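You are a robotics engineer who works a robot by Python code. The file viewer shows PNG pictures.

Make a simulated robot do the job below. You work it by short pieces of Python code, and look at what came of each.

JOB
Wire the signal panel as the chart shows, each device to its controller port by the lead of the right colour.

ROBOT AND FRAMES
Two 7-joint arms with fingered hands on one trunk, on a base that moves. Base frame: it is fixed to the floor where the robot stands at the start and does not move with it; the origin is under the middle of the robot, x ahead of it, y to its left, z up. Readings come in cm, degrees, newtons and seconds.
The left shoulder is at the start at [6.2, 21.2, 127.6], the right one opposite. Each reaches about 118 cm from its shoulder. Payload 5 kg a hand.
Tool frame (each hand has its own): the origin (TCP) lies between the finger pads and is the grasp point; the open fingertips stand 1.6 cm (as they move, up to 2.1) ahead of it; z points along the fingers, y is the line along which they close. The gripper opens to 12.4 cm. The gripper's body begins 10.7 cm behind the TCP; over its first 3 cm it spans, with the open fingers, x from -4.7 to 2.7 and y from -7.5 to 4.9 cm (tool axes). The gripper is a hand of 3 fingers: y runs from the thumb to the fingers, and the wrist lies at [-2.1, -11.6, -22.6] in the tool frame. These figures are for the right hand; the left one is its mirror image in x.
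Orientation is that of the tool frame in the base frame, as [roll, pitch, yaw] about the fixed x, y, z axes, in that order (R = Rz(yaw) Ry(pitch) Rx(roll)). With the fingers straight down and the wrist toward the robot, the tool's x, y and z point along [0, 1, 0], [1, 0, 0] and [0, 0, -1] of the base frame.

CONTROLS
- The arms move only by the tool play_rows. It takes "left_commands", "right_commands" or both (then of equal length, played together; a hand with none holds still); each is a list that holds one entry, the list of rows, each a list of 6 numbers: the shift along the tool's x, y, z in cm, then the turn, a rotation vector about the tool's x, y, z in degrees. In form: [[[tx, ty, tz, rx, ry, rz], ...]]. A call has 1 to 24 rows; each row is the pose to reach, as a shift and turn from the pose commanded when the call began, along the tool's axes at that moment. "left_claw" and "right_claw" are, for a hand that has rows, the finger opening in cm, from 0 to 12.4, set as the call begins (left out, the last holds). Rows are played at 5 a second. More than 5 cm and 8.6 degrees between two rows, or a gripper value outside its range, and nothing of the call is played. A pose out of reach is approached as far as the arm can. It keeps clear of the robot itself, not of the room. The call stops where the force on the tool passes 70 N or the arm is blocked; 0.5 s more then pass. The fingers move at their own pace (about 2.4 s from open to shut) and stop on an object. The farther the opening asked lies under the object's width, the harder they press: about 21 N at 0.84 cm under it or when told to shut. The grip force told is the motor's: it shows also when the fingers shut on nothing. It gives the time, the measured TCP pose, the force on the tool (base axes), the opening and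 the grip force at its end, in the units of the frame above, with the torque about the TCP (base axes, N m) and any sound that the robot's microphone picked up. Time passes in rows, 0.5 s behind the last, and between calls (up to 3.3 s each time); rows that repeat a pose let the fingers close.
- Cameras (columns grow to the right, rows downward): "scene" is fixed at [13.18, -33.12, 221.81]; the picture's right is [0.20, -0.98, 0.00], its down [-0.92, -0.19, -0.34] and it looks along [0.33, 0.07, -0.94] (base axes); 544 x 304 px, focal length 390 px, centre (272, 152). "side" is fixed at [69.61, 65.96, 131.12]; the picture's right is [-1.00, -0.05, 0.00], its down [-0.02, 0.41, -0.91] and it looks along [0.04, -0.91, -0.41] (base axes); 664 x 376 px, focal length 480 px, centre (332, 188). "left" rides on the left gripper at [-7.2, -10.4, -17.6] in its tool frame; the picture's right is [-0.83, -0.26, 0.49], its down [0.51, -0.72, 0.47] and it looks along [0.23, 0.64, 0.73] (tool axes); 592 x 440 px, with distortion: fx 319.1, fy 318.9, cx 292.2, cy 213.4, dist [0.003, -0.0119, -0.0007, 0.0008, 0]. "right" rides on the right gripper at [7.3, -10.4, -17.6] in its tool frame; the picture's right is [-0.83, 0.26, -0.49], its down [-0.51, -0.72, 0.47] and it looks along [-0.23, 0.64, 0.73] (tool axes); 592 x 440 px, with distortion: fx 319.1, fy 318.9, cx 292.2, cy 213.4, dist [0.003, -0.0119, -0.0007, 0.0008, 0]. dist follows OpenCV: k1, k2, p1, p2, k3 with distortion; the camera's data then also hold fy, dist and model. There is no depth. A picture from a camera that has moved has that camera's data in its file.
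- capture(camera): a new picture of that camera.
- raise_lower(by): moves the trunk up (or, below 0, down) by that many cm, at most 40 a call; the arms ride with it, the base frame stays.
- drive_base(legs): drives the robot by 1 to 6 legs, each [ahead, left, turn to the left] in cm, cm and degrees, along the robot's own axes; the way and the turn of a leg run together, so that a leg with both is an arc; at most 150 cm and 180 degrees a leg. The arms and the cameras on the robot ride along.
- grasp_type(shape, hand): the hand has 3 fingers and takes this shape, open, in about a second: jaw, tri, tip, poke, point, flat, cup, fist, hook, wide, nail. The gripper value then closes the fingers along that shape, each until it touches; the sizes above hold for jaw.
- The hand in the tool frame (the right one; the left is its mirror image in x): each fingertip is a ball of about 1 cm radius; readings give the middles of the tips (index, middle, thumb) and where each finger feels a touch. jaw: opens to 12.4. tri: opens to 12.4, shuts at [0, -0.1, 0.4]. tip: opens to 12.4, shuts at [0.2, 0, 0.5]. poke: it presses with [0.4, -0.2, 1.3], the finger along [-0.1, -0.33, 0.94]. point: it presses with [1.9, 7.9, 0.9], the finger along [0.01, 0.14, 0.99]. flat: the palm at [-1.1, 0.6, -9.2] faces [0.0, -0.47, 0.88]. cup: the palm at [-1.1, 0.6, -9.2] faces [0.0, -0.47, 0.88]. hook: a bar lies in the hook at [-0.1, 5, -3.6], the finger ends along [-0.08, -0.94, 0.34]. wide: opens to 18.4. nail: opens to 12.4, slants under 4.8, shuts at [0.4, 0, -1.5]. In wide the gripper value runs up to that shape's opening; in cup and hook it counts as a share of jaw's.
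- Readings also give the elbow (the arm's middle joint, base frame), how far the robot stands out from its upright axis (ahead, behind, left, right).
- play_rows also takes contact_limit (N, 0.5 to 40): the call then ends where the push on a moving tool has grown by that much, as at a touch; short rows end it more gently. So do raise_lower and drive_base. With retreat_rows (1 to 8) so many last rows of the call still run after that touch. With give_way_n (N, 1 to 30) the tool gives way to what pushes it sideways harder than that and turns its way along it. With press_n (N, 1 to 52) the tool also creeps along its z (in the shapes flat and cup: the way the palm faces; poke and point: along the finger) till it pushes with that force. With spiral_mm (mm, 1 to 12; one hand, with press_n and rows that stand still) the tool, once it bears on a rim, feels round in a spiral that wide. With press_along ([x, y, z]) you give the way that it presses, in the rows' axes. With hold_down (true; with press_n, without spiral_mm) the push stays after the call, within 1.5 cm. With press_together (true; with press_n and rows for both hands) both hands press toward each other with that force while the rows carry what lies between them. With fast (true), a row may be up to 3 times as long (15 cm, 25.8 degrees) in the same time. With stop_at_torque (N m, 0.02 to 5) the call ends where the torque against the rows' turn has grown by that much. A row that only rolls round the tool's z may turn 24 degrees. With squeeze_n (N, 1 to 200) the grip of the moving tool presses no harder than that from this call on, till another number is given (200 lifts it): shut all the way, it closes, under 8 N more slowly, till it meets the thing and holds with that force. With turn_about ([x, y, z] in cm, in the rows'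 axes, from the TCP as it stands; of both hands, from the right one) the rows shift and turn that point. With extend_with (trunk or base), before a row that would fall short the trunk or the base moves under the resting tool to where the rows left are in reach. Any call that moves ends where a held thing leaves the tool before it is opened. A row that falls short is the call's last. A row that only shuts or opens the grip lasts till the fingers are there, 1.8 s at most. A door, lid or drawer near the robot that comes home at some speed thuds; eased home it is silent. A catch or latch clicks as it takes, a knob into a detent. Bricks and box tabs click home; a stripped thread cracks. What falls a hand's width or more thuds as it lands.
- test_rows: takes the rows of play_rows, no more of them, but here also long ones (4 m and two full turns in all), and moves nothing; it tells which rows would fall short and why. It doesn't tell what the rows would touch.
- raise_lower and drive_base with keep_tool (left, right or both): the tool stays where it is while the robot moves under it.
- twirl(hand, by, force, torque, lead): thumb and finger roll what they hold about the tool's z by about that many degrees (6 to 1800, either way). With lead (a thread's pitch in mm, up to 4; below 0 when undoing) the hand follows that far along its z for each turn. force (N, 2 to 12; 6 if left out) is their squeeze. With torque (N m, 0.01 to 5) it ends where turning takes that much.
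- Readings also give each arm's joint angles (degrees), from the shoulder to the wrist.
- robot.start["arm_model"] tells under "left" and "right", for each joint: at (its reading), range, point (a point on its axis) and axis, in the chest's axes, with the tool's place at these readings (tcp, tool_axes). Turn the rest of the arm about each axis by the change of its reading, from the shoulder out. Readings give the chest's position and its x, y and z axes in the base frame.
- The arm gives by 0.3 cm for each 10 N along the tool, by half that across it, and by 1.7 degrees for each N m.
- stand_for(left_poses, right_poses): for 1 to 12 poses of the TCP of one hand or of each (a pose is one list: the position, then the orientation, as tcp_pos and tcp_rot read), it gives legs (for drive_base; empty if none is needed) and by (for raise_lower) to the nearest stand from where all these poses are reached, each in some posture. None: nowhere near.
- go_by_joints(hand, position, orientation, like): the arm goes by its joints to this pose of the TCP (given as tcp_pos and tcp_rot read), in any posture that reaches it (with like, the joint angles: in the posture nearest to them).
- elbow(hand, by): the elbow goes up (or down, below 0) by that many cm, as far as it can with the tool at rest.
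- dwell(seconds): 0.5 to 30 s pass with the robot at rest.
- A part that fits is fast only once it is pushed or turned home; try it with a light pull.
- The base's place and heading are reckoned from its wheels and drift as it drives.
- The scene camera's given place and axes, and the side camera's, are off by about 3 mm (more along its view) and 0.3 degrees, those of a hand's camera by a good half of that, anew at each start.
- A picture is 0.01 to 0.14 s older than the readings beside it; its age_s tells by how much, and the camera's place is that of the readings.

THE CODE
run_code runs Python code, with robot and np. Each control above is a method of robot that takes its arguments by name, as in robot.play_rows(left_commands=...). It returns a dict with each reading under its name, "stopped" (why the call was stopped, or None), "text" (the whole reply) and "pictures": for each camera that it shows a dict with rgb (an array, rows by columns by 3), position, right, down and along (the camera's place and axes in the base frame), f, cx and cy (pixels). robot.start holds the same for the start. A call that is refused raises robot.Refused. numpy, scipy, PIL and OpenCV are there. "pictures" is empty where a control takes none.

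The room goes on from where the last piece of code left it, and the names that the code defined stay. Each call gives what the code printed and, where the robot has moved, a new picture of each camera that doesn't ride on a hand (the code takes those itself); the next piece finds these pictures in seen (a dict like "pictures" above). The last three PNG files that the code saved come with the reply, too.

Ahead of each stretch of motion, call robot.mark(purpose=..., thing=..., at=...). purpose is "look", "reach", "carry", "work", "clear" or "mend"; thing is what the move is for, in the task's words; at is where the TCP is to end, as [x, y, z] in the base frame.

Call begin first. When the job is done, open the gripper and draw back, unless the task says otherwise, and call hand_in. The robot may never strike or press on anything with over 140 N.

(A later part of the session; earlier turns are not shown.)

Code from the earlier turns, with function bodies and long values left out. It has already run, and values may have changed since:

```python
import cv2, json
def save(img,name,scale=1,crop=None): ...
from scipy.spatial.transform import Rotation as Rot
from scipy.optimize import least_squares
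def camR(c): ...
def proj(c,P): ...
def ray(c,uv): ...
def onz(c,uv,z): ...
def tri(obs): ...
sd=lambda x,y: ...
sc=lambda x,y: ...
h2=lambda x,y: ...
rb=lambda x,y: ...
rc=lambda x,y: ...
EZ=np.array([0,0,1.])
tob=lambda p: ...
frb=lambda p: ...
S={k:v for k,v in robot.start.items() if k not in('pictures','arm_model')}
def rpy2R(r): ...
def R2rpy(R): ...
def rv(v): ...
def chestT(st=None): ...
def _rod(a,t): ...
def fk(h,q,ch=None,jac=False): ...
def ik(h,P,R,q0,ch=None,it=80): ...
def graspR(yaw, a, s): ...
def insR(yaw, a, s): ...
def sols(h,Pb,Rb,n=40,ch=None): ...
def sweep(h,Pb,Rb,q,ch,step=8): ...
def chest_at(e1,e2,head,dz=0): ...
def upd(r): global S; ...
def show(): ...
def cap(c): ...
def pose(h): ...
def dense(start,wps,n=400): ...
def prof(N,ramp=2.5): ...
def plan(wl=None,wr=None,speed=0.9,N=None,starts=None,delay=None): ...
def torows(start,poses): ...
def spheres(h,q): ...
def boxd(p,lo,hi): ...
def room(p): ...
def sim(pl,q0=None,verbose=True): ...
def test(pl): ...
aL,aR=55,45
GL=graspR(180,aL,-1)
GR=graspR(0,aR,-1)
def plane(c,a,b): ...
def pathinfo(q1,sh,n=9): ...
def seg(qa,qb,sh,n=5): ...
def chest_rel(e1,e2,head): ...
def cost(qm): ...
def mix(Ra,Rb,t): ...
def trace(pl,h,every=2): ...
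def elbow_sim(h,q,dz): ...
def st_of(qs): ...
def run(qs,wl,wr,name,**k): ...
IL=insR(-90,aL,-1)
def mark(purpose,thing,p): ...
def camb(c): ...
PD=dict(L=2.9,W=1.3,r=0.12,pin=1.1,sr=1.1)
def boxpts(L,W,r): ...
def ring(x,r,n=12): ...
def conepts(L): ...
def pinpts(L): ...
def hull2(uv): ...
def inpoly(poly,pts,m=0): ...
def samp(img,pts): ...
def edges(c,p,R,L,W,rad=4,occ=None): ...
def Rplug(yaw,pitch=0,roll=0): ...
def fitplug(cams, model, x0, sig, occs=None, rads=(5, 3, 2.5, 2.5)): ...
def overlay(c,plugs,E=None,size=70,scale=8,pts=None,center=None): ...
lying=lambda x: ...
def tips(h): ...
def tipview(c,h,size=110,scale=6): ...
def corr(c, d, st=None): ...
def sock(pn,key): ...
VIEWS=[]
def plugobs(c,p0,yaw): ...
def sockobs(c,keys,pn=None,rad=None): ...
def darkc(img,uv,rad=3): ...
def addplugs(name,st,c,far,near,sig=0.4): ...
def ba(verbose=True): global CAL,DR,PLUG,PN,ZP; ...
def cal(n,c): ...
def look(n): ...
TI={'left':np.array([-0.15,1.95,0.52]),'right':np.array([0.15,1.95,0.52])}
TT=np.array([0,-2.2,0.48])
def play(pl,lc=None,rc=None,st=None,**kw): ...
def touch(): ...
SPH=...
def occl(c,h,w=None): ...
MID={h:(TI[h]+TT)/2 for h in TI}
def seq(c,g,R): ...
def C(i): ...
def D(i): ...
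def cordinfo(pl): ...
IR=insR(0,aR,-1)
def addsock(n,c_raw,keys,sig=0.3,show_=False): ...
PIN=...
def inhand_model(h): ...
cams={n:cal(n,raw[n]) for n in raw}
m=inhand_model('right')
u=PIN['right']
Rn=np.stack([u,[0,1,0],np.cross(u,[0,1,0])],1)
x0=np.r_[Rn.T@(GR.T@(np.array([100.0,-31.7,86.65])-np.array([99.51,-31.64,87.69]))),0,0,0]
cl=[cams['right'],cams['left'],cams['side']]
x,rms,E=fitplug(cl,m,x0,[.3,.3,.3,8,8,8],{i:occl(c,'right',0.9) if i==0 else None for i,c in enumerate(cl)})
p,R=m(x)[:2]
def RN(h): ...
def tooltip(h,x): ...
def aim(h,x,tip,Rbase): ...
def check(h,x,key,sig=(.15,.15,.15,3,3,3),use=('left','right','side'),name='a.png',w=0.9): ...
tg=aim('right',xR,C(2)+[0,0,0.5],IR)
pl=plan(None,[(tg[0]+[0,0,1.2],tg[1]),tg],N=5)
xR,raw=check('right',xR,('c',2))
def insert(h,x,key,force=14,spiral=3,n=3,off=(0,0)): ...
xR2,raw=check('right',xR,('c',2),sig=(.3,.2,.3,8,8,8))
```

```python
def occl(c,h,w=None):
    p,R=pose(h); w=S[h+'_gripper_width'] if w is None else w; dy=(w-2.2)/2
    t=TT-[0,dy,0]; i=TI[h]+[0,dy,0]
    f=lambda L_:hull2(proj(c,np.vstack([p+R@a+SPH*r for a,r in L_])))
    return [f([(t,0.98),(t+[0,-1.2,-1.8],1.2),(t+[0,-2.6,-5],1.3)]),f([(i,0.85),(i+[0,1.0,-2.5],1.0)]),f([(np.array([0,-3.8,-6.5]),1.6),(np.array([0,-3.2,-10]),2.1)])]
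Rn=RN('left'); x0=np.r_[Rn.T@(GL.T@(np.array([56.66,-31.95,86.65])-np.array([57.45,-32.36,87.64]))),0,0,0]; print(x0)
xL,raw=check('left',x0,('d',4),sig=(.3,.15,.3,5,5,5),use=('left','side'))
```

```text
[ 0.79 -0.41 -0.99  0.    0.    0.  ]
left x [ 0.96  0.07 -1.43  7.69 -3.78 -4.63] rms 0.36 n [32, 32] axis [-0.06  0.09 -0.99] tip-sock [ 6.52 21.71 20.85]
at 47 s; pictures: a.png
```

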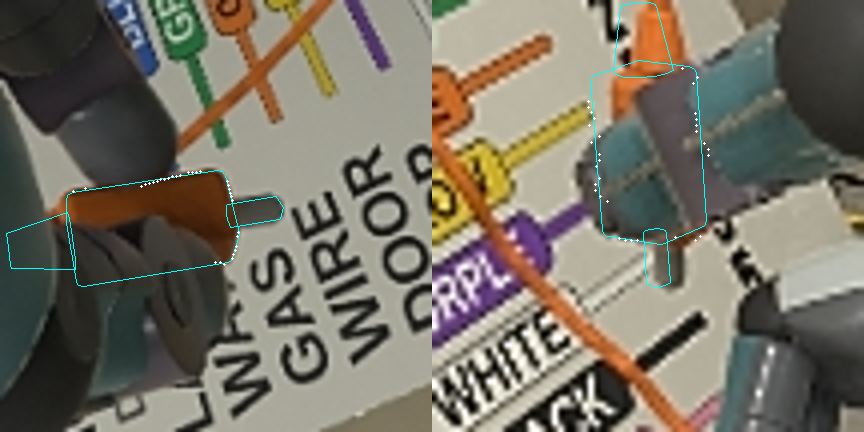

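```python
REF=dict(orange=(190,85,25),blue=(38,70,140),red=(190,28,28),purple=(85,35,120),green=(28,110,45),yellow=(195,155,25),pink=(195,100,125),white=(200,198,185),black=(35,35,35))
COL='orange'
def colok(rgb):
    ref=np.array(REF[COL],float); ch=rgb/(rgb.sum(-1,keepdims=True)+1e-6); d=np.linalg.norm(ch-ref/ref.sum(),axis=-1); sat=np.linalg.norm(ref/ref.sum()-1/3)
    if COL=='black': return (rgb.mean(-1)<75)
    if COL=='white': return (rgb.mean(-1)>85)&(d<0.07)
    return d<0.62*sat
def parts(L,W): return [boxpts(L,W,PD['r']),pinpts(L),conepts(L)]
def pinpts(L): return np.r_[ring(L/2,0.2),ring(L/2+PD['pin']-0.12,0.2),ring(L/2+PD['pin'],0.1)]
def edges(c,p,R,L,W,rad=4,occ=None):
    Hs=[hull2(proj(c,p+P@R.T)) for P in parts(L,W)]; out=[];on=[];oi=[]; h,w=c['rgb'].shape[:2]
    for pi in((0,1) if c.get('pin',True) else (0,)):
        H=Hs[pi]; pts=[];ns=[]; cen=H.mean(0)
        for a,b in zip(H,np.roll(H,-1,0)):
            l=np.linalg.norm(b-a)
            if l<(3 if pi==0 else 1.6): continue
            n=np.array([b[1]-a[1],a[0]-b[0]])/l; n*=np.sign(n@(a-cen))
            for t in np.arange(0.7,l-0.5,1.0): pts.append(a+(b-a)*t/l); ns.append(n)
        if not pts: continue
        pts=np.array(pts);ns=np.array(ns); k=(pts[:,0]>3)&(pts[:,1]>3)&(pts[:,0]<w-3)&(pts[:,1]<h-3)
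        for j in range(3):
            if j!=pi: k&=~inpoly(Hs[j],pts,1.2)
        for o in(occ or []): k&=~inpoly(o,pts,1.0)
        pts,ns=pts[k],ns[k]; rr=rad if pi==0 else min(rad,2.25); ts=np.arange(-rr,rr+.01,.25)
        if not len(pts) or (pi==1 and rad>3): continue
        pr=samp(c['rgb'],pts[:,None,:]+ts[None,:,None]*ns[:,None,:]); lum=pr.mean(2,keepdims=True); pr=(pr-lum)+lum*(0.35 if pi==0 and COL not in('white','black') else 0.8)
        g=np.linalg.norm(pr[:,4:]-pr[:,:-4],axis=2); tm=ts[2:-2]
        for P_,n,gg in zip(pts,ns,g):
            i=gg.argmax()
            if gg[i]<(5 if pi==0 else 14) or i==0 or i==len(gg)-1: continue
            ww=np.clip(gg-0.6*gg[i],0,None)*(abs(tm-tm[i])<1.5); e=P_+n*(ww@tm)/ww.sum()
            if pi==0:
                io=samp(c['rgb'],np.array([e-n*1.8,e+n*2.2]))
                if not colok(io[0]) or (COL not in('white','black') and colok(io[1])): continue
            out.append(e); on.append(n); oi.append(pi)
    return np.array(out).reshape(-1,2),np.array(on).reshape(-1,2),np.array(oi,int)
def fitplug(cams,model,x0,sig,occs=None,rads=(5,3,2.5,2.5),xinit=None):
    x0=np.array(x0,float); x=x0.copy() if xinit is None else np.array(xinit,float); sig=np.array(sig,float)
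    for rad in rads:
        p,R,L,W=model(x); E=[edges(c,p,R,L,W,rad,(occs or {}).get(i)) for i,c in enumerate(cams)]
        def res(x):
            p,R,L,W=model(x); PP=parts(L,W)[:2]; o=[]
            for c,(e,n,pi) in zip(cams,E):
                if len(e):
                    sup=[(proj(c,p+P@R.T)@n.T).max(0) for P in PP]
                    o.append((np.where(pi==0,sup[0],sup[1])-(e*n).sum(1))/np.where(pi==0,1.0,1.5))
            return np.concatenate(o+[(x-x0)/sig])
        s=least_squares(res,x,loss='soft_l1',f_scale=0.7,x_scale=np.minimum(sig,1)); x=s.x
    return x,(np.sqrt(np.median(s.fun[:-len(x)]**2)) if len(s.fun)>len(x) else 9),E
def occl(c,h,w=0.9,pp=None):
    p,R=pose(h); dy=(w-2.2)/2; t=TT-[0,dy,0]; i=TI[h]+[0,dy,0]; o=[]
    for L_ in([(t,0.98),(t+[0,-1.2,-1.8],1.2),(t+[0,-2.6,-5],1.3)],[(i,0.85),(i+[0,1.0,-2.5],1.0)],[(np.array([0,-3.8,-6.5]),1.6),(np.array([0,-3.2,-10]),2.1)]):
        near=min(np.linalg.norm(p+R@a-c['position'])-0.5*r for a,r in L_[:2])
        if pp is None or near<np.linalg.norm(pp-c['position']): o.append(hull2(proj(c,np.vstack([p+R@a+SPH*r for a,r in L_]))))
    return o
def check(h,x,key,sig=(.15,.15,.15,3,3,3),use=('left','right','side'),name='a.png',w=0.9,raw=None,rads=(5,3,2.5,2)):
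    raw=raw or {n:cap(n) for n in use}; cl=[cal(n,raw[n]) for n in use]; m=inhand_model(h)
    x,rms,E=fitplug(cl,m,x,sig,{i:occl(c,h,w,m(x)[0]) for i,c in enumerate(cl)},rads=rads)
    p,R=m(x)[:2]; tip=p+R[:,0]*(PD['L']/2+PD['pin']); print(h,'x',x,'rms',round(rms,2),'n',[len(e[0]) for e in E],'axis',R[:,0],'tip-sock',tip-sock(PN,key))
    ims=[]
    for c,e in zip(cl,E):
        d=np.linalg.norm(p-c['position'])/c['f']; k=int(np.clip(round(432/(7/d)),4,12)); im=overlay(c,[(p,R)],e,432//k,k,pts=[sock(PN,key)],center=(p+tip)/2); ims.append(cv2.resize(im,(432,432)))
    save(np.hstack(ims),name); return x,raw
x0=np.array([0.85,-0.2,-1.05,0,0,0])
xL,raw=check('left',x0,('d',4),sig=(.3,.2,.3,5,5,5),use=('left','side'))
```

```text
left x [ 0.76 -0.25 -0.87  3.33  1.59 -1.48] rms 0.37 n [57, 12] axis [ 0.02  0.03 -1.  ] tip-sock [ 6.18 21.88 21.03]
at 47 s; pictures: a.png
```

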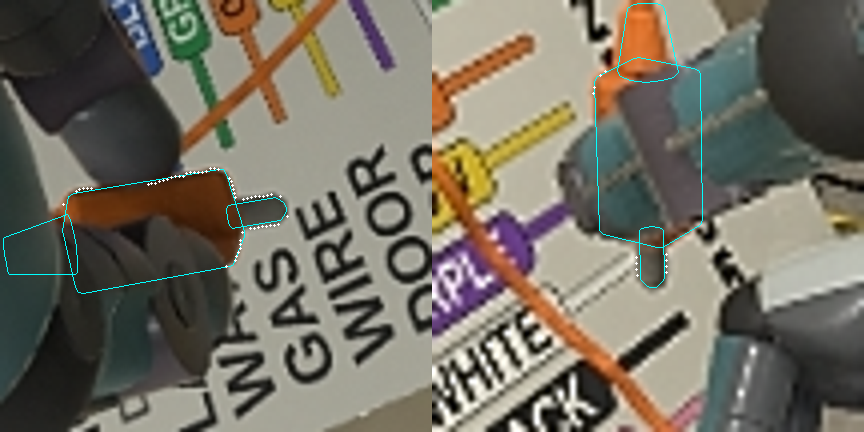

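```python
def hold(pl,h,n):
    pl=dict(pl); pl[h]=[pose(h)]*n+pl[h]; return pl
pr_,Rr=pose('right'); tgL=aim('left',xL,D(4)+[0,0,0.5],IL)
wr=[(pr_+[0,-2.2,3.2],Rr),([78,15,104],mix(GR,IR,.8)),([91,-9,104],mix(GR,IR,.35)),([97.5,-22,97],mix(GR,IR,.05)),([98,-28.3,92],GR)]
wl=[([65.5,45,107],IL),([64.5,35,101],IL),(tgL[0]+[0.5,1,3.5],tgL[1]),(tgL[0]+[0,0,1],tgL[1])]
pl=plan(wl,wr,speed=0.85,delay={'right':2,'left':7}); sim(pl); test(pl)
mark('carry','orange plug to WIRE; right hand lets go and goes to the blue lead',tgL[0])
r=play(pl,rc=2.2); show()
xL,raw=check('left',xL,('d',4),use=('left','side'))
save(raw['left']['rgb'],'b.png',2); save(raw['side']['rgb'],'c.png',2)
```

```text
Traceback (most recent call last):
  File "code48", line 7, in <module>
    pl=plan(wl,wr,speed=0.85,delay={'right':2,'left':7}); sim(pl); test(pl)
                                                          ~~~^^^^
  File "code10", line 58, in sim
    for k,d in room(c).items():
               ~~~~^^^
  File "code10", line 46, in room
    return dict(bench=boxd(p,(51.5,-34.5,70),(107,150,86)),box=boxd(p,(55,4,86),(77.7,40,90)),chart=boxd(np.array([q@cu,q[1],q@cn]),(0,0,-.3),(cl,42.5,.3)),
                                                                                                    ~~~~^^^^^^^^^^^^^^^^^^^^^^^^^^^^^^^^^^^^^^^^^^^^^^^^^^^
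  File "code10", line 42, in boxd
    d=np.maximum(np.array(lo)-p,p-np.array(hi)); return np.linalg.norm(np.maximum(d,0))+min(d.max(),0)
                                  ~~~~~~~~^^^^
ValueError: setting an array element with a sequence. The requested array has an inhomogeneous shape after 1 dimensions. The detected shape was (3,) + inhomogeneous part.
at 47 s; pictures: none, as the robot has not moved
```

```python
def room(p,_cu=np.array([14.4,0,26.5])/30.16,_cl=30.16):
    q=p-np.array([86,0.5,86]); _cn=np.array([-_cu[2],0,_cu[0]])
    return dict(bench=boxd(p,(51.5,-34.5,70),(107,150,86)),box=boxd(p,(55,4,86),(77.7,40,90)),chart=boxd(np.array([q@_cu,q[1],q@_cn]),(0,0,-.3),(_cl,42.5,.3)),
      back=107-p[0],wall=p[1]+55,ext=boxd(p,(37,-55,50),(53,-38,104)),spool=boxd(p,(72,42,86),(82,52,93.5)))
sim(pl); test(pl)
```

```text
rows 24 {('right', 'box'): (5.3, 'hand', 1)}
  left [ 86.  74. -90. 139.  10. -31.  -1.] elbow [ 26.  77. 120.]
  right [ 112.   41. -115.   53.  -14.   38.   40.] elbow [ 42. -41. 125.]
every row is in reach
at 47 s; pictures: scene, side
```

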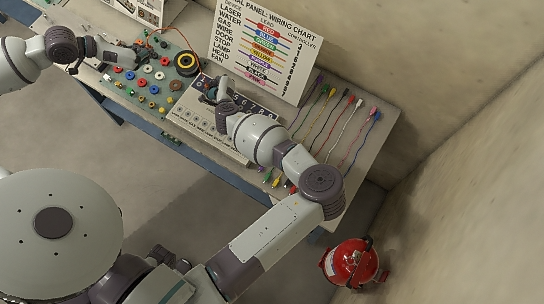

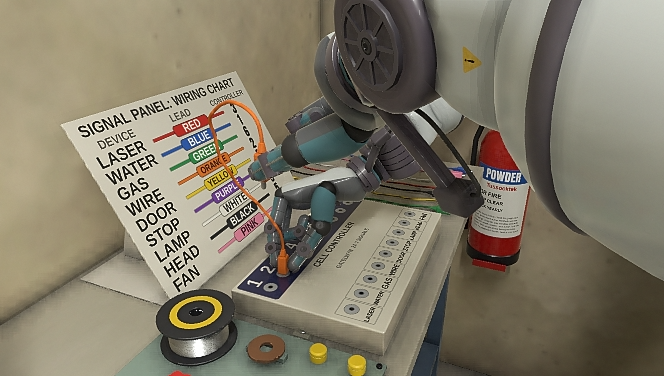

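```python
mark('carry','orange plug to WIRE; right hand lets go and goes to the blue lead',tgL[0])
r=play(pl,rc=2.2); show()
xL,raw=check('left',xL,('d',4),use=('left','side'))
save(raw['left']['rgb'],'b.png',2); save(raw['side']['rgb'],'c.png',2)
```

```text
left tcp [59.78 25.09 94.61] q [ 85.  74. -90. 139.  10. -31.  -1.] elbow [ 26.  77. 120.] wrist [ 43.  37. 109.] F [0.41 0.04 0.4 ] w 0.93 g 9.0
right tcp [ 98.13 -28.44  91.82] q [ 111.   41. -113.   52.  -16.   39.   40.] elbow [ 42. -40. 124.] wrist [ 84. -40. 109.] F [-0.19 -0.07  0.5 ] w 2.2 g 0.0
left x [ 0.88 -0.22 -1.07  4.21  1.91 -0.61] rms 0.43 n [58, 8] axis [ 0.01 -0.01 -1.  ] tip-sock [ 0.09 -0.13  1.35]
at 54 s; pictures: scene, side, a.png, b.png, c.png
```

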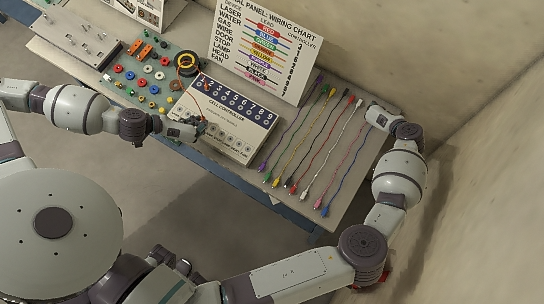

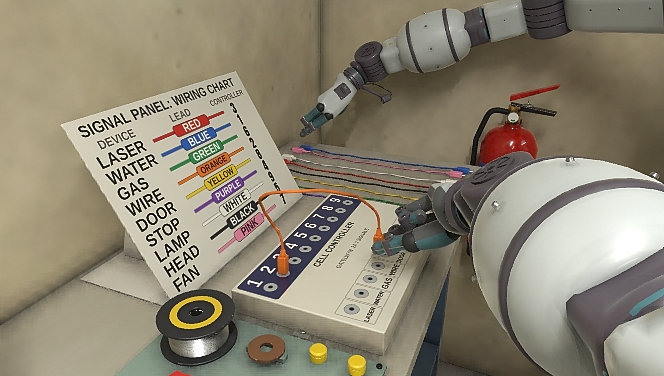

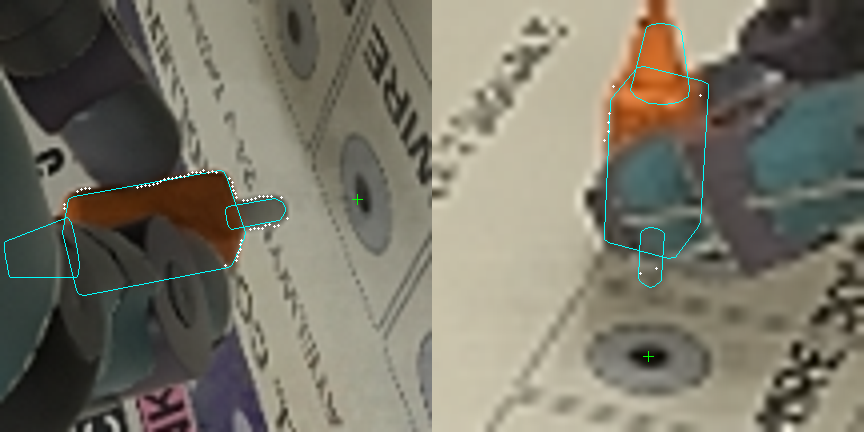

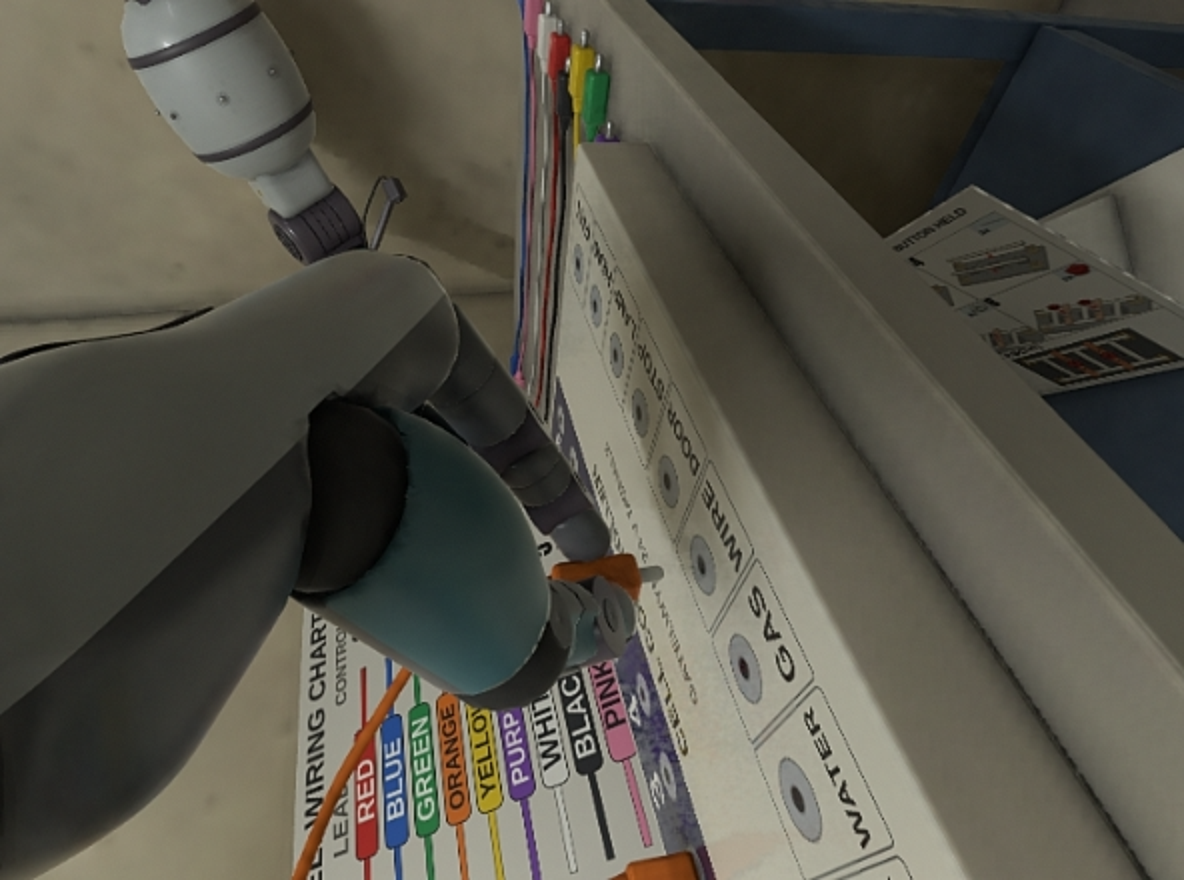

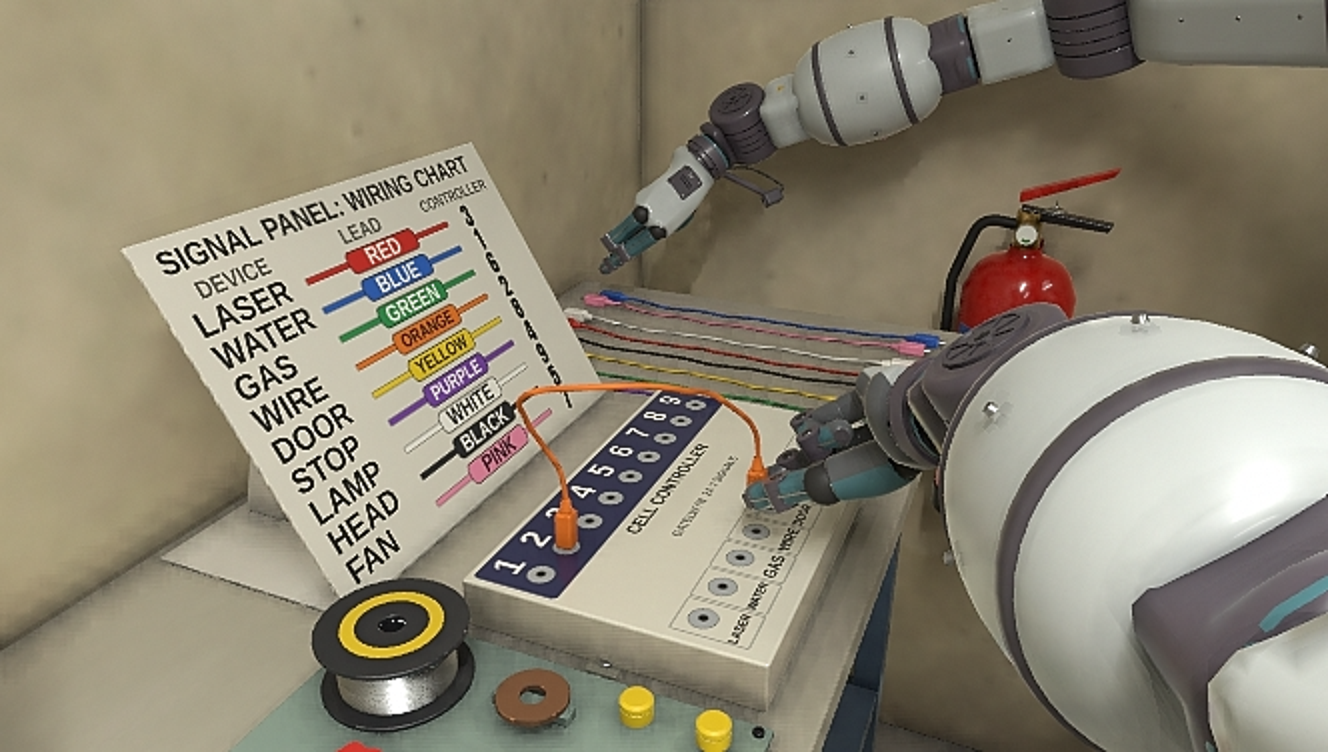

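```python
addsock('left',raw['left'],[('d',i) for i in range(2,8)],0.4); ba()
xL,raw=check('left',np.array([0.82,-0.22,-1.03,0,0,0]),('d',4),use=('left','side'),raw=raw)
mark('work','orange plug into WIRE',pose('left')[0]-[0,0,2.3])
r=insert('left',xL,('d',4),spiral=4); touch()
xL2,raw=check('left',xL,('d',4),use=('left','side'))
save(raw['side']['rgb'],'c.png',4,(220,150,460,340))
```

```text
left {'d2': [1.6, -1.5], 'd3': [1.4, -1.4], 'd4': [1.5, -0.8], 'd5': [1.4, -1.3], 'd6': [1.6, -1.0], 'd7': [1.8, -0.8]}
rms 0.62 {'left': array([ 0.17, -0.2 ,  0.02,  0.16,  0.14,  0.07]), 'right': array([-0.09,  0.07,  0.06,  0.02, -0.01,  0.08]), 'side': array([-0.31,  0.08, -0.16,  0.  ,  0.03, -0.09]), 'scene': array([-0.06,  0.  , -0.17,  0.1 , -0.07,  0.11])} drift [-0.09 -0.25 -0.26] 
panel [66.972, 21.544, 89.814, -0.473, 3.799, 12.507] [0.05 0.06 0.08 0.09 0.01 0.02] zplug 86.51 0.08
left x [ 0.9  -0.3  -1.06  1.46 -0.91 -1.51] rms 0.42 n [69, 8] axis [-0.04  0.   -1.  ] tip-sock [-0.03 -0.02  1.45]
['time_s: 59.1', 'the left tool went since the first touch: [0.04, -0.02, -1.18]', 'stopped in row 3 (left hand): the held thing left the tool; the commanded pose is now the measured one'] stopped in row 3 (left hand): the held thing left the tool; the commanded pose is now the measured one
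tip-sock [ 0.03 -0.   -1.64] F [-0.56  0.65  1.3 ] g 13.4
   left_torque: [0.02, -0.01, 0.01]
   left_fingertips: [[-0.42, 0.16, 0.27], [1.29, -0.26, -7.07], [0.23, -0.83, 0.15]]
   right_torque: [-0.03, 0.01, 0.01]
   right_fingertips: [[0.2, 2.0, 0.45], [-1.31, -0.52, -5.71], [0.01, -2.22, 0.3]]
left x [ 0.87 -0.24 -1.06  1.45 -0.83 -1.04] rms 0.24 n [12, 1] axis [-0.04 -0.01 -1.  ] tip-sock [ 0.03 -0.08 -1.6 ]
at 60 s; pictures: scene, side, a.png, c.png
```

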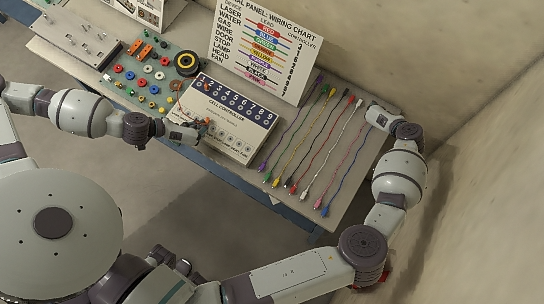

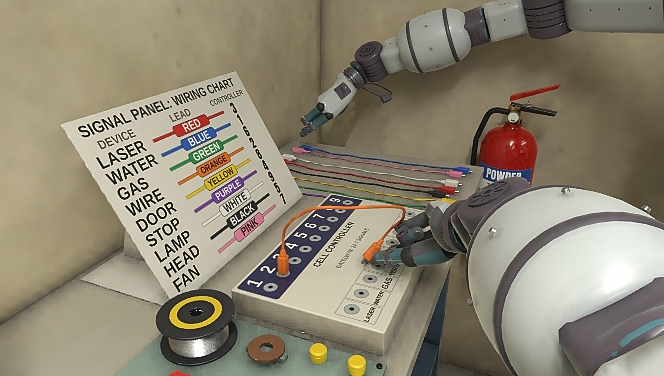

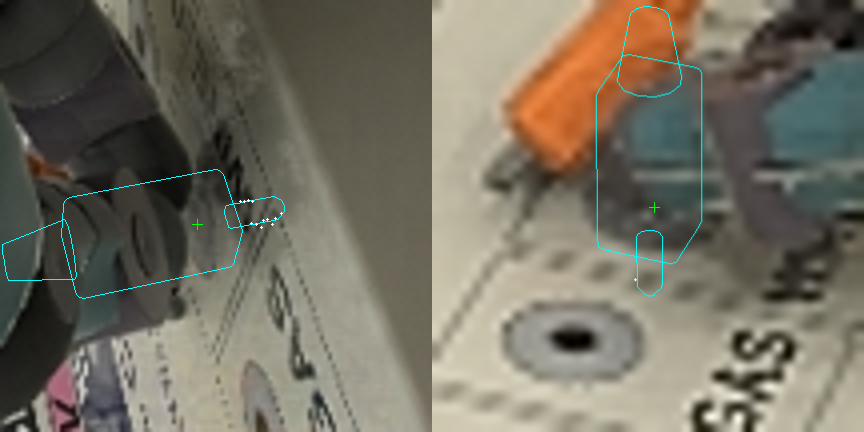

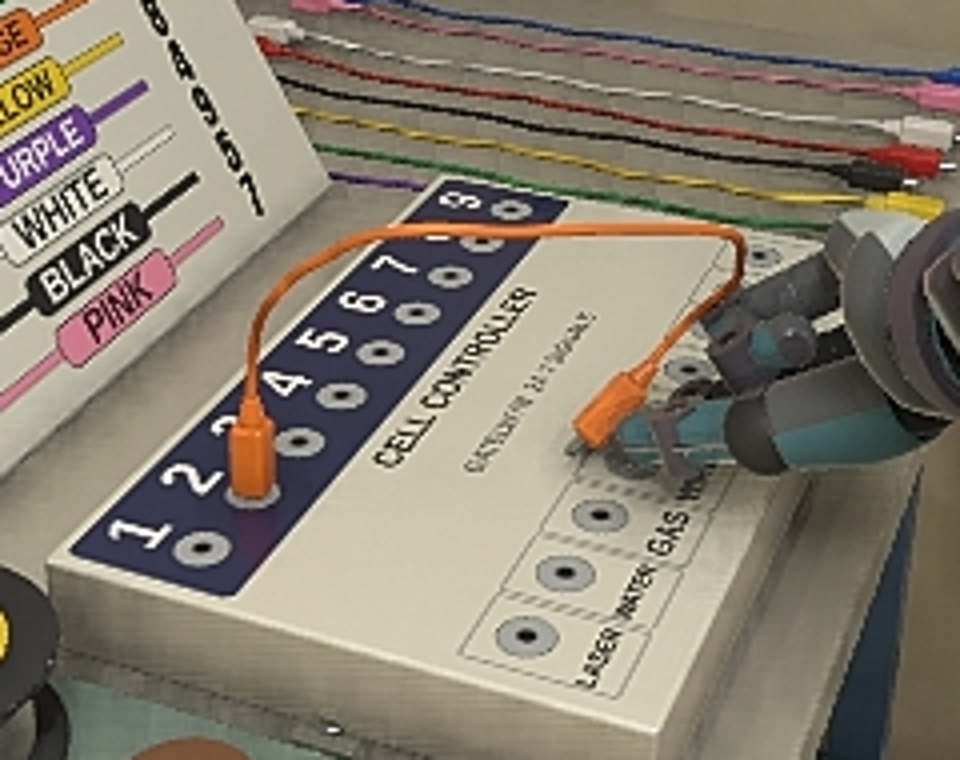

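```python
show(); raw={n:cap(n) for n in('left','side','scene')}
save(raw['left']['rgb'],'a.png',2); save(raw['side']['rgb'],'b.png',10,(340,200,440,290)); save(raw['scene']['rgb'],'c.png',10,(150,60,250,160))
```

```text
left tcp [59.84 25.12 91.53] q [ 80.  72. -88. 137.   4. -30.   2.] elbow [ 27.  77. 118.] wrist [ 43.  37. 106.] F [-0.56  0.65  1.3 ] w 0.06 g 13.4
right tcp [ 98.12 -28.43  91.79] q [ 111.   41. -113.   52.  -16.   39.   41.] elbow [ 42. -40. 124.] wrist [ 84. -40. 109.] F [-0.04 -0.76 -0.5 ] w 2.2 g 0.1
at 60 s; pictures: a.png, b.png, c.png
```

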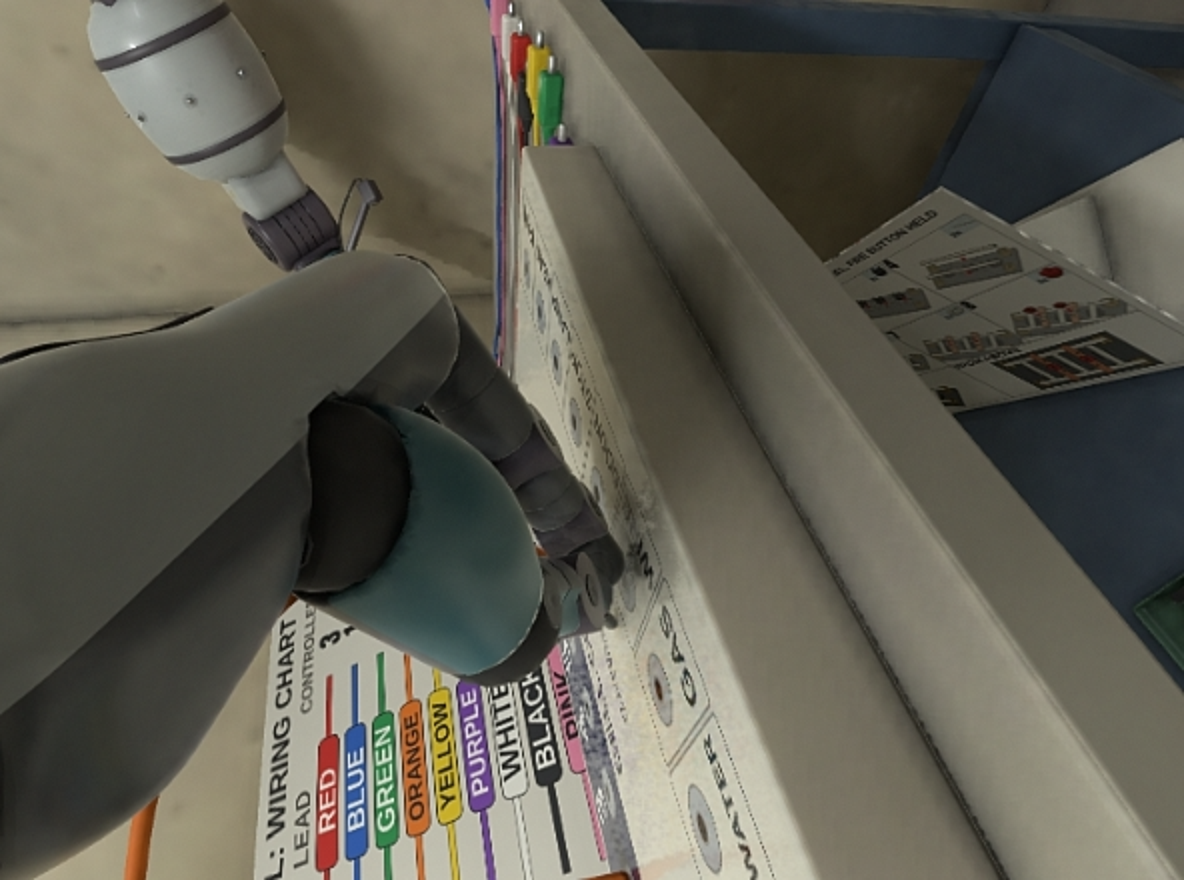

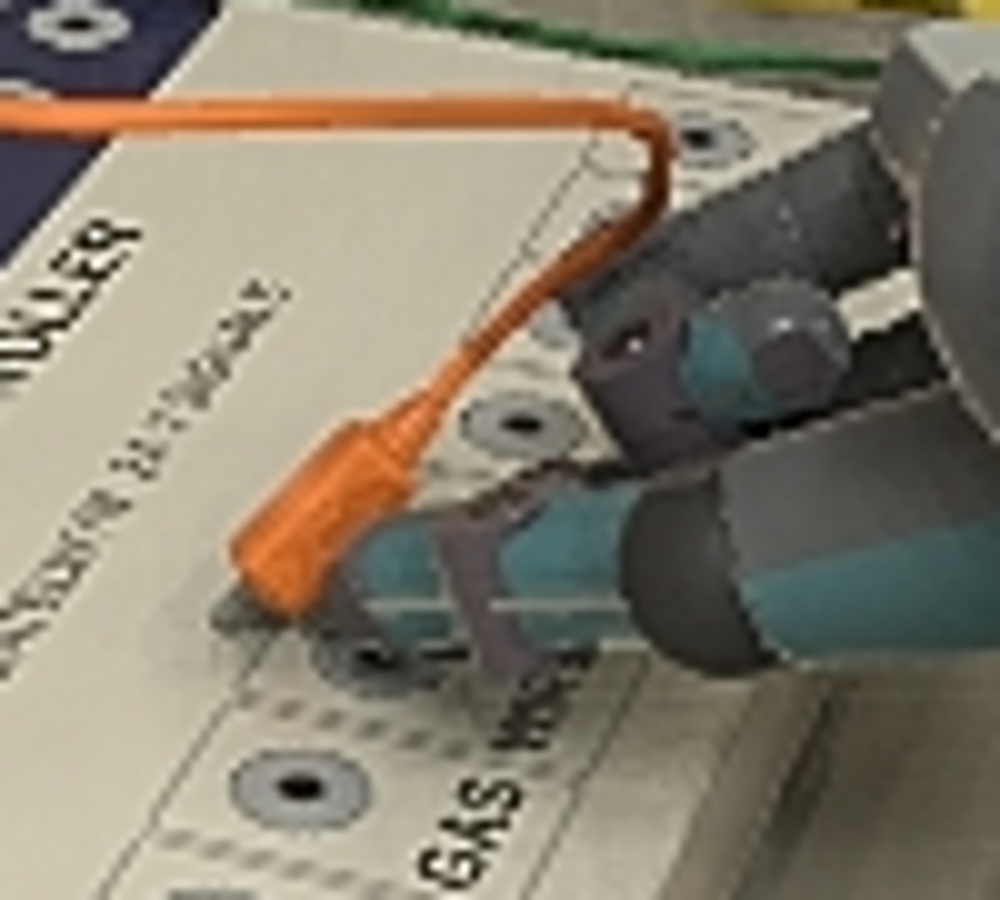

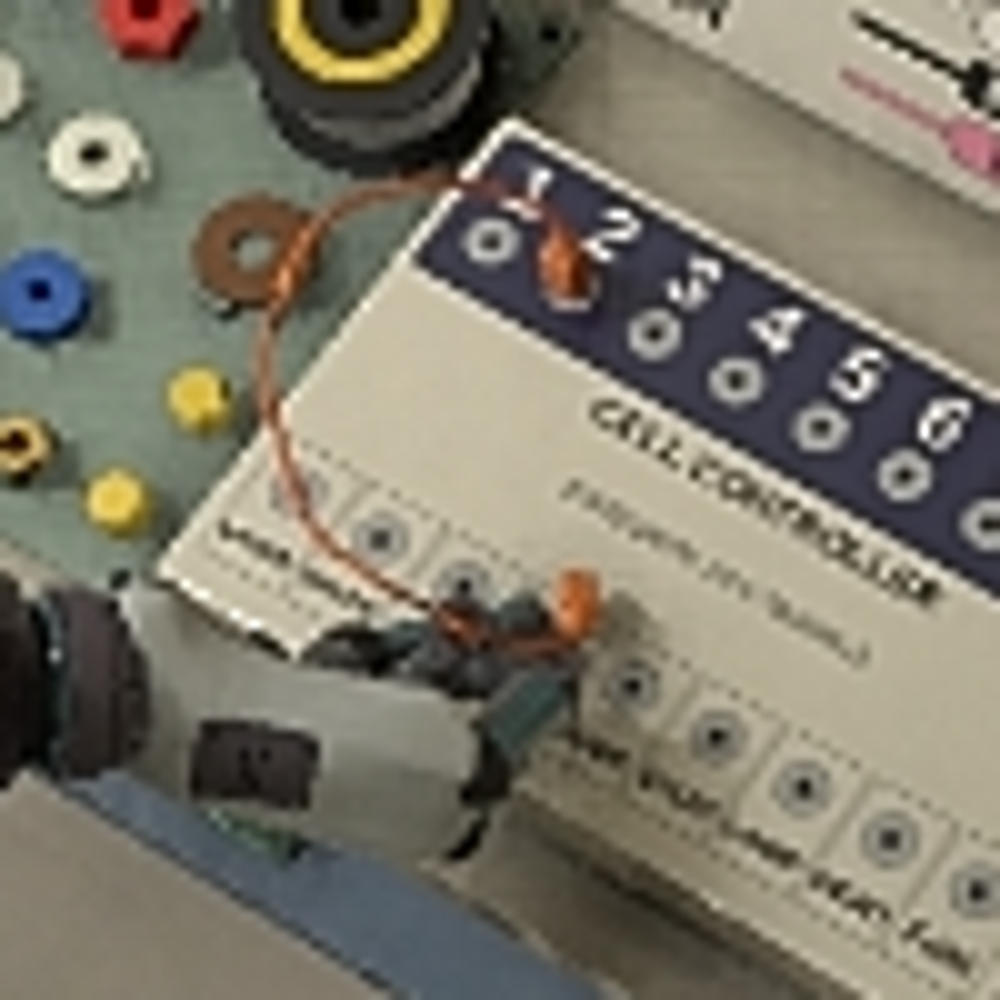

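```python
p,R=pose('left')
wl=[(p+[-1.5,0,0.15],R),(p+[-4,0.3,0.3],insR(-95,aL,-1)),([50,29,92.3],insR(-122,aL,-1))]
pl=plan(wl,None,speed=0.4); sim(pl); test(pl)
mark('mend','orange plug that slipped at WIRE',[50,29,92.3])
r=play(pl); show()
raw={n:cap(n) for n in('left','side','scene')}
save(raw['left']['rgb'],'a.png',2); save(raw['side']['rgb'],'b.png',4,(230,150,490,350)); save(raw['scene']['rgb'],'c.png',10,(150,60,250,160))
```

```text
rows 13 {('left', 'box'): (5.0, 'hand', 0)}
  left [ 116.   87. -126.  136.  135.  -16. -145.] elbow [ 18.  80. 126.]
every row is in reach
left tcp [50.03 28.99 92.26] q [   3.   61.    2.  136.   98.  -45. -116.] elbow [  7.  75. 105.] wrist [ 41.  48. 107.] F [-0.06 -0.13  0.1 ] w 0.0 g 20.6
right tcp [ 98.11 -28.44  91.83] q [ 111.   41. -113.   52.  -16.   39.   41.] elbow [ 42. -41. 124.] wrist [ 84. -40. 109.] F [-0.36  0.4  -0.9 ] w 2.2 g 0.0
at 67 s; pictures: scene, side, a.png, b.png, c.png
```

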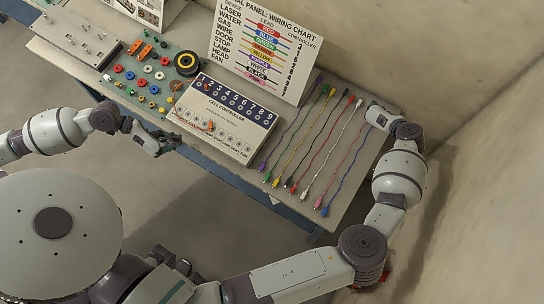

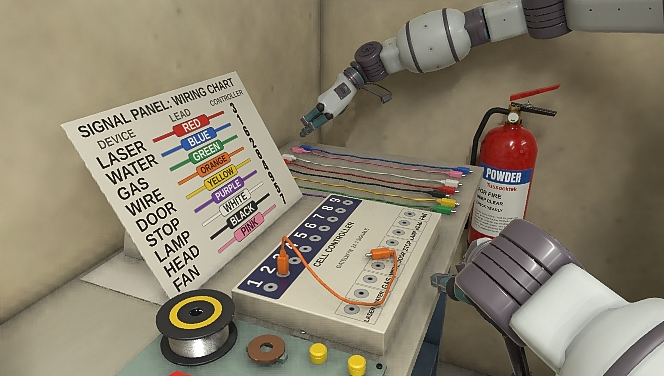

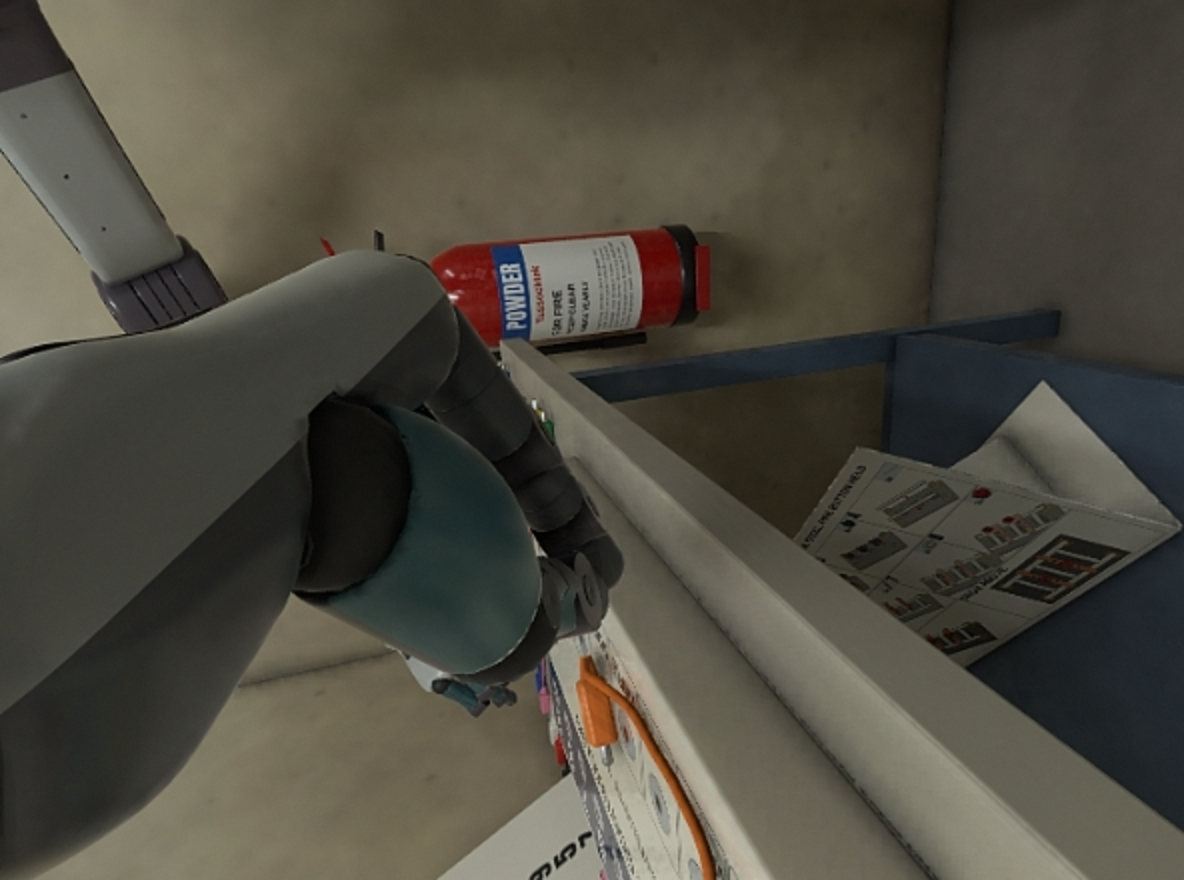

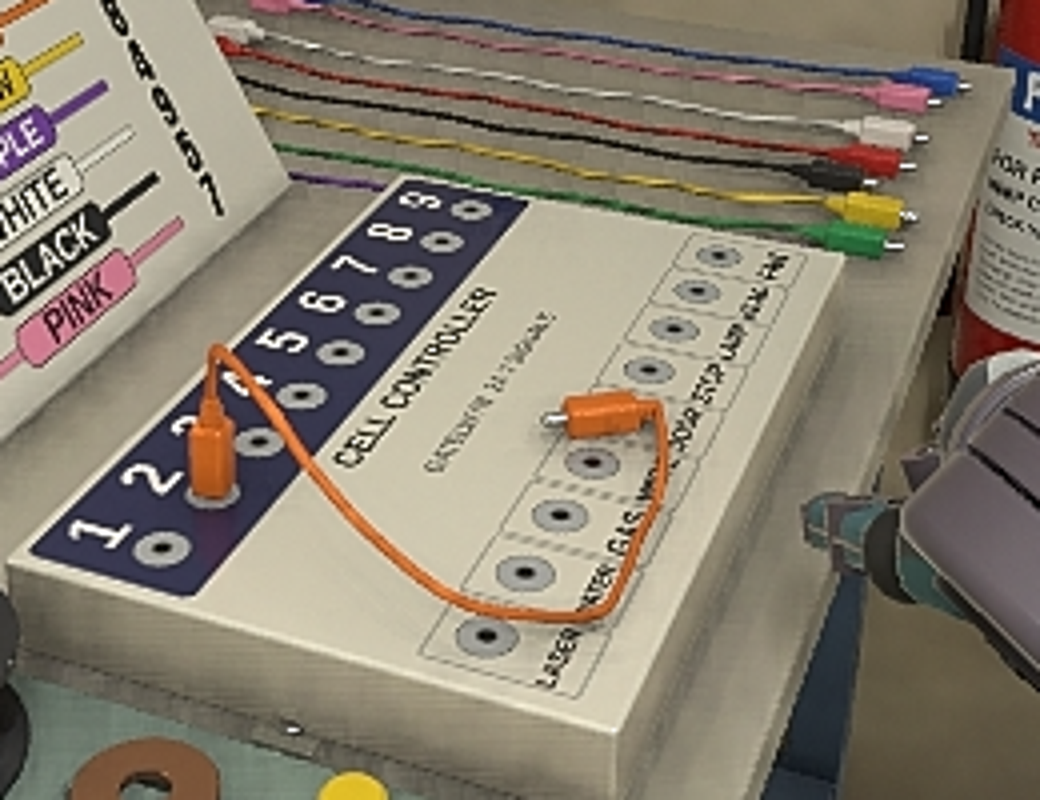

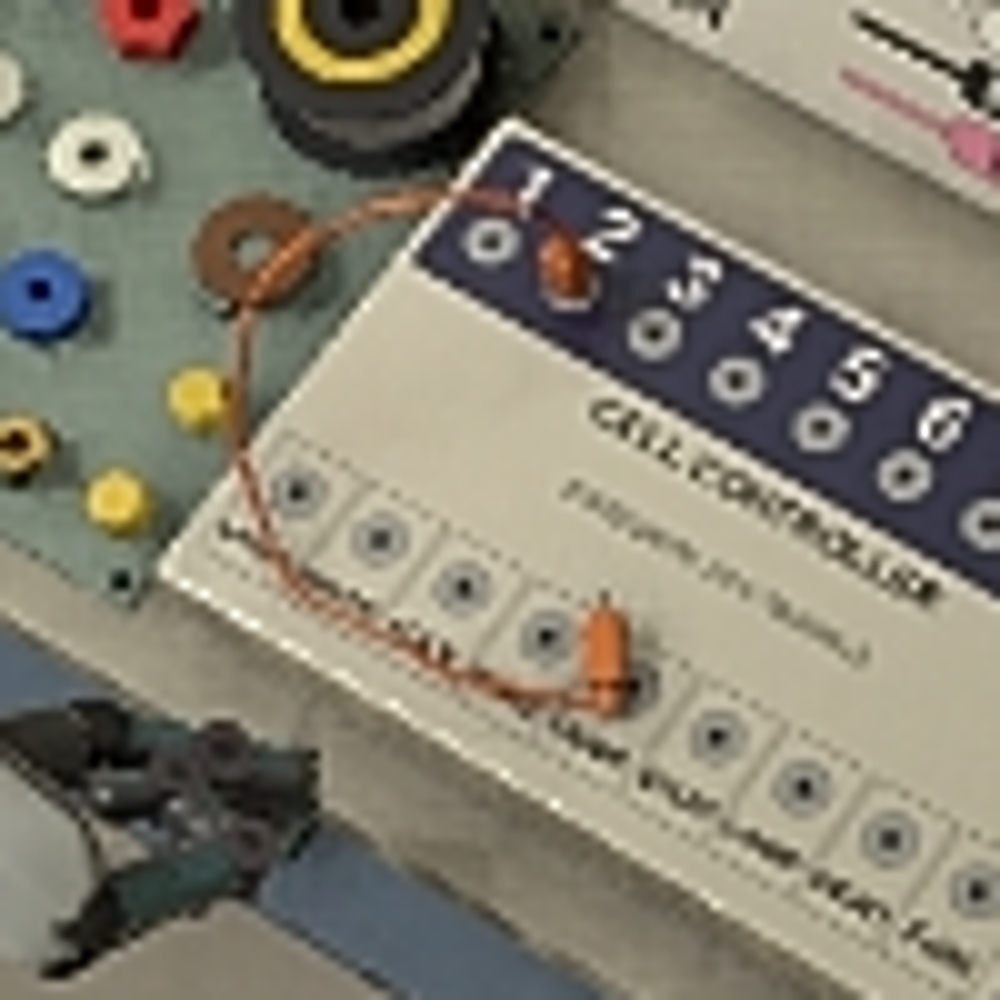

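```python
cams_=[cal(n,raw[n]) for n in('left','side','scene')]
for c in cams_: c['pin']=False
p0=onz(cams_[1],np.array([230+605/4,150+415/4]),90.5); print(p0)
mdl=lambda x:(np.array(x[:3]),Rplug(x[3],x[4],x[5]),PD['L'],PD['W'])
x,rms,E=fitplug(cams_,mdl,list(p0)+[30,0,0],[1,1,.2,20,4,4]); print(x,rms,[len(e[0]) for e in E])
save(np.hstack([overlay(c,[mdl(x)[:2]],e,s,k) for c,e,s,k in zip(cams_,E,(72,48,36),(6,9,12))]),'a.png')
XP=x
aR=40; PIN['right']=np.array([-np.sin(np.radians(aR)),0,np.cos(np.radians(aR))]); IR=insR(0,aR,-1)
def grasp_pose(h,c,yaw,zs,a,back=0.4,dz=1.12):
    R=graspR(yaw,a,-1); u=np.array([np.cos(np.radians(yaw)),np.sin(np.radians(yaw)),0])
    b=np.array([c[0],c[1],zs+dz])-u*back; return b-R@MID[h],R
g,Rg=grasp_pose('right',XP,XP[3],PN[2],aR)
wr=[([97,-20,98],mix(GR,Rg,.15)),([88,-3,104],mix(GR,Rg,.6)),([72,14,103],Rg),(g+[0,0,4],Rg)]
pl=plan(None,wr); sim(pl); trace(pl,'right',3); test(pl)
```

```text
[61.02 22.98 90.5 ]
[61.15 22.97 90.45 28.87  0.74 -0.36] 0.14112766135505694 [53, 35, 11]
rows 18 {}
  right [ 130.   26. -132.  122.  -25.  -14.   56.] elbow [ 48. -30. 138.]
    0 [ 98. -27.  93.] [ 112.   41. -113.   54.  -16.   38.   41.] [ 42. -41. 125.] 
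    3 [ 96. -17.  99.] [ 120.   41. -117.   67.  -19.   33.   48.] [ 42. -41. 130.] 
    6 [ 90.  -6. 104.] [ 126.   42. -119.   82.  -21.   29.   50.] [ 41. -41. 134.] 
    9 [ 82.   4. 104.] [ 128.   41. -120.   96.  -23.   22.   51.] [ 41. -40. 135.] 
    12 [ 73.  14. 103.] [ 131.   37. -123.  109.  -25.   11.   54.] [ 43. -38. 138.] 
    15 [63. 21. 98.] [ 132.   29. -130.  120.  -25.   -8.   55.] [ 46. -32. 139.] 
    17 [60. 23. 95.] [ 130.   26. -131.  122.  -25.  -14.   55.] [ 48. -30. 138.] 
every row is in reach
at 67 s; pictures: scene, side, a.png
```

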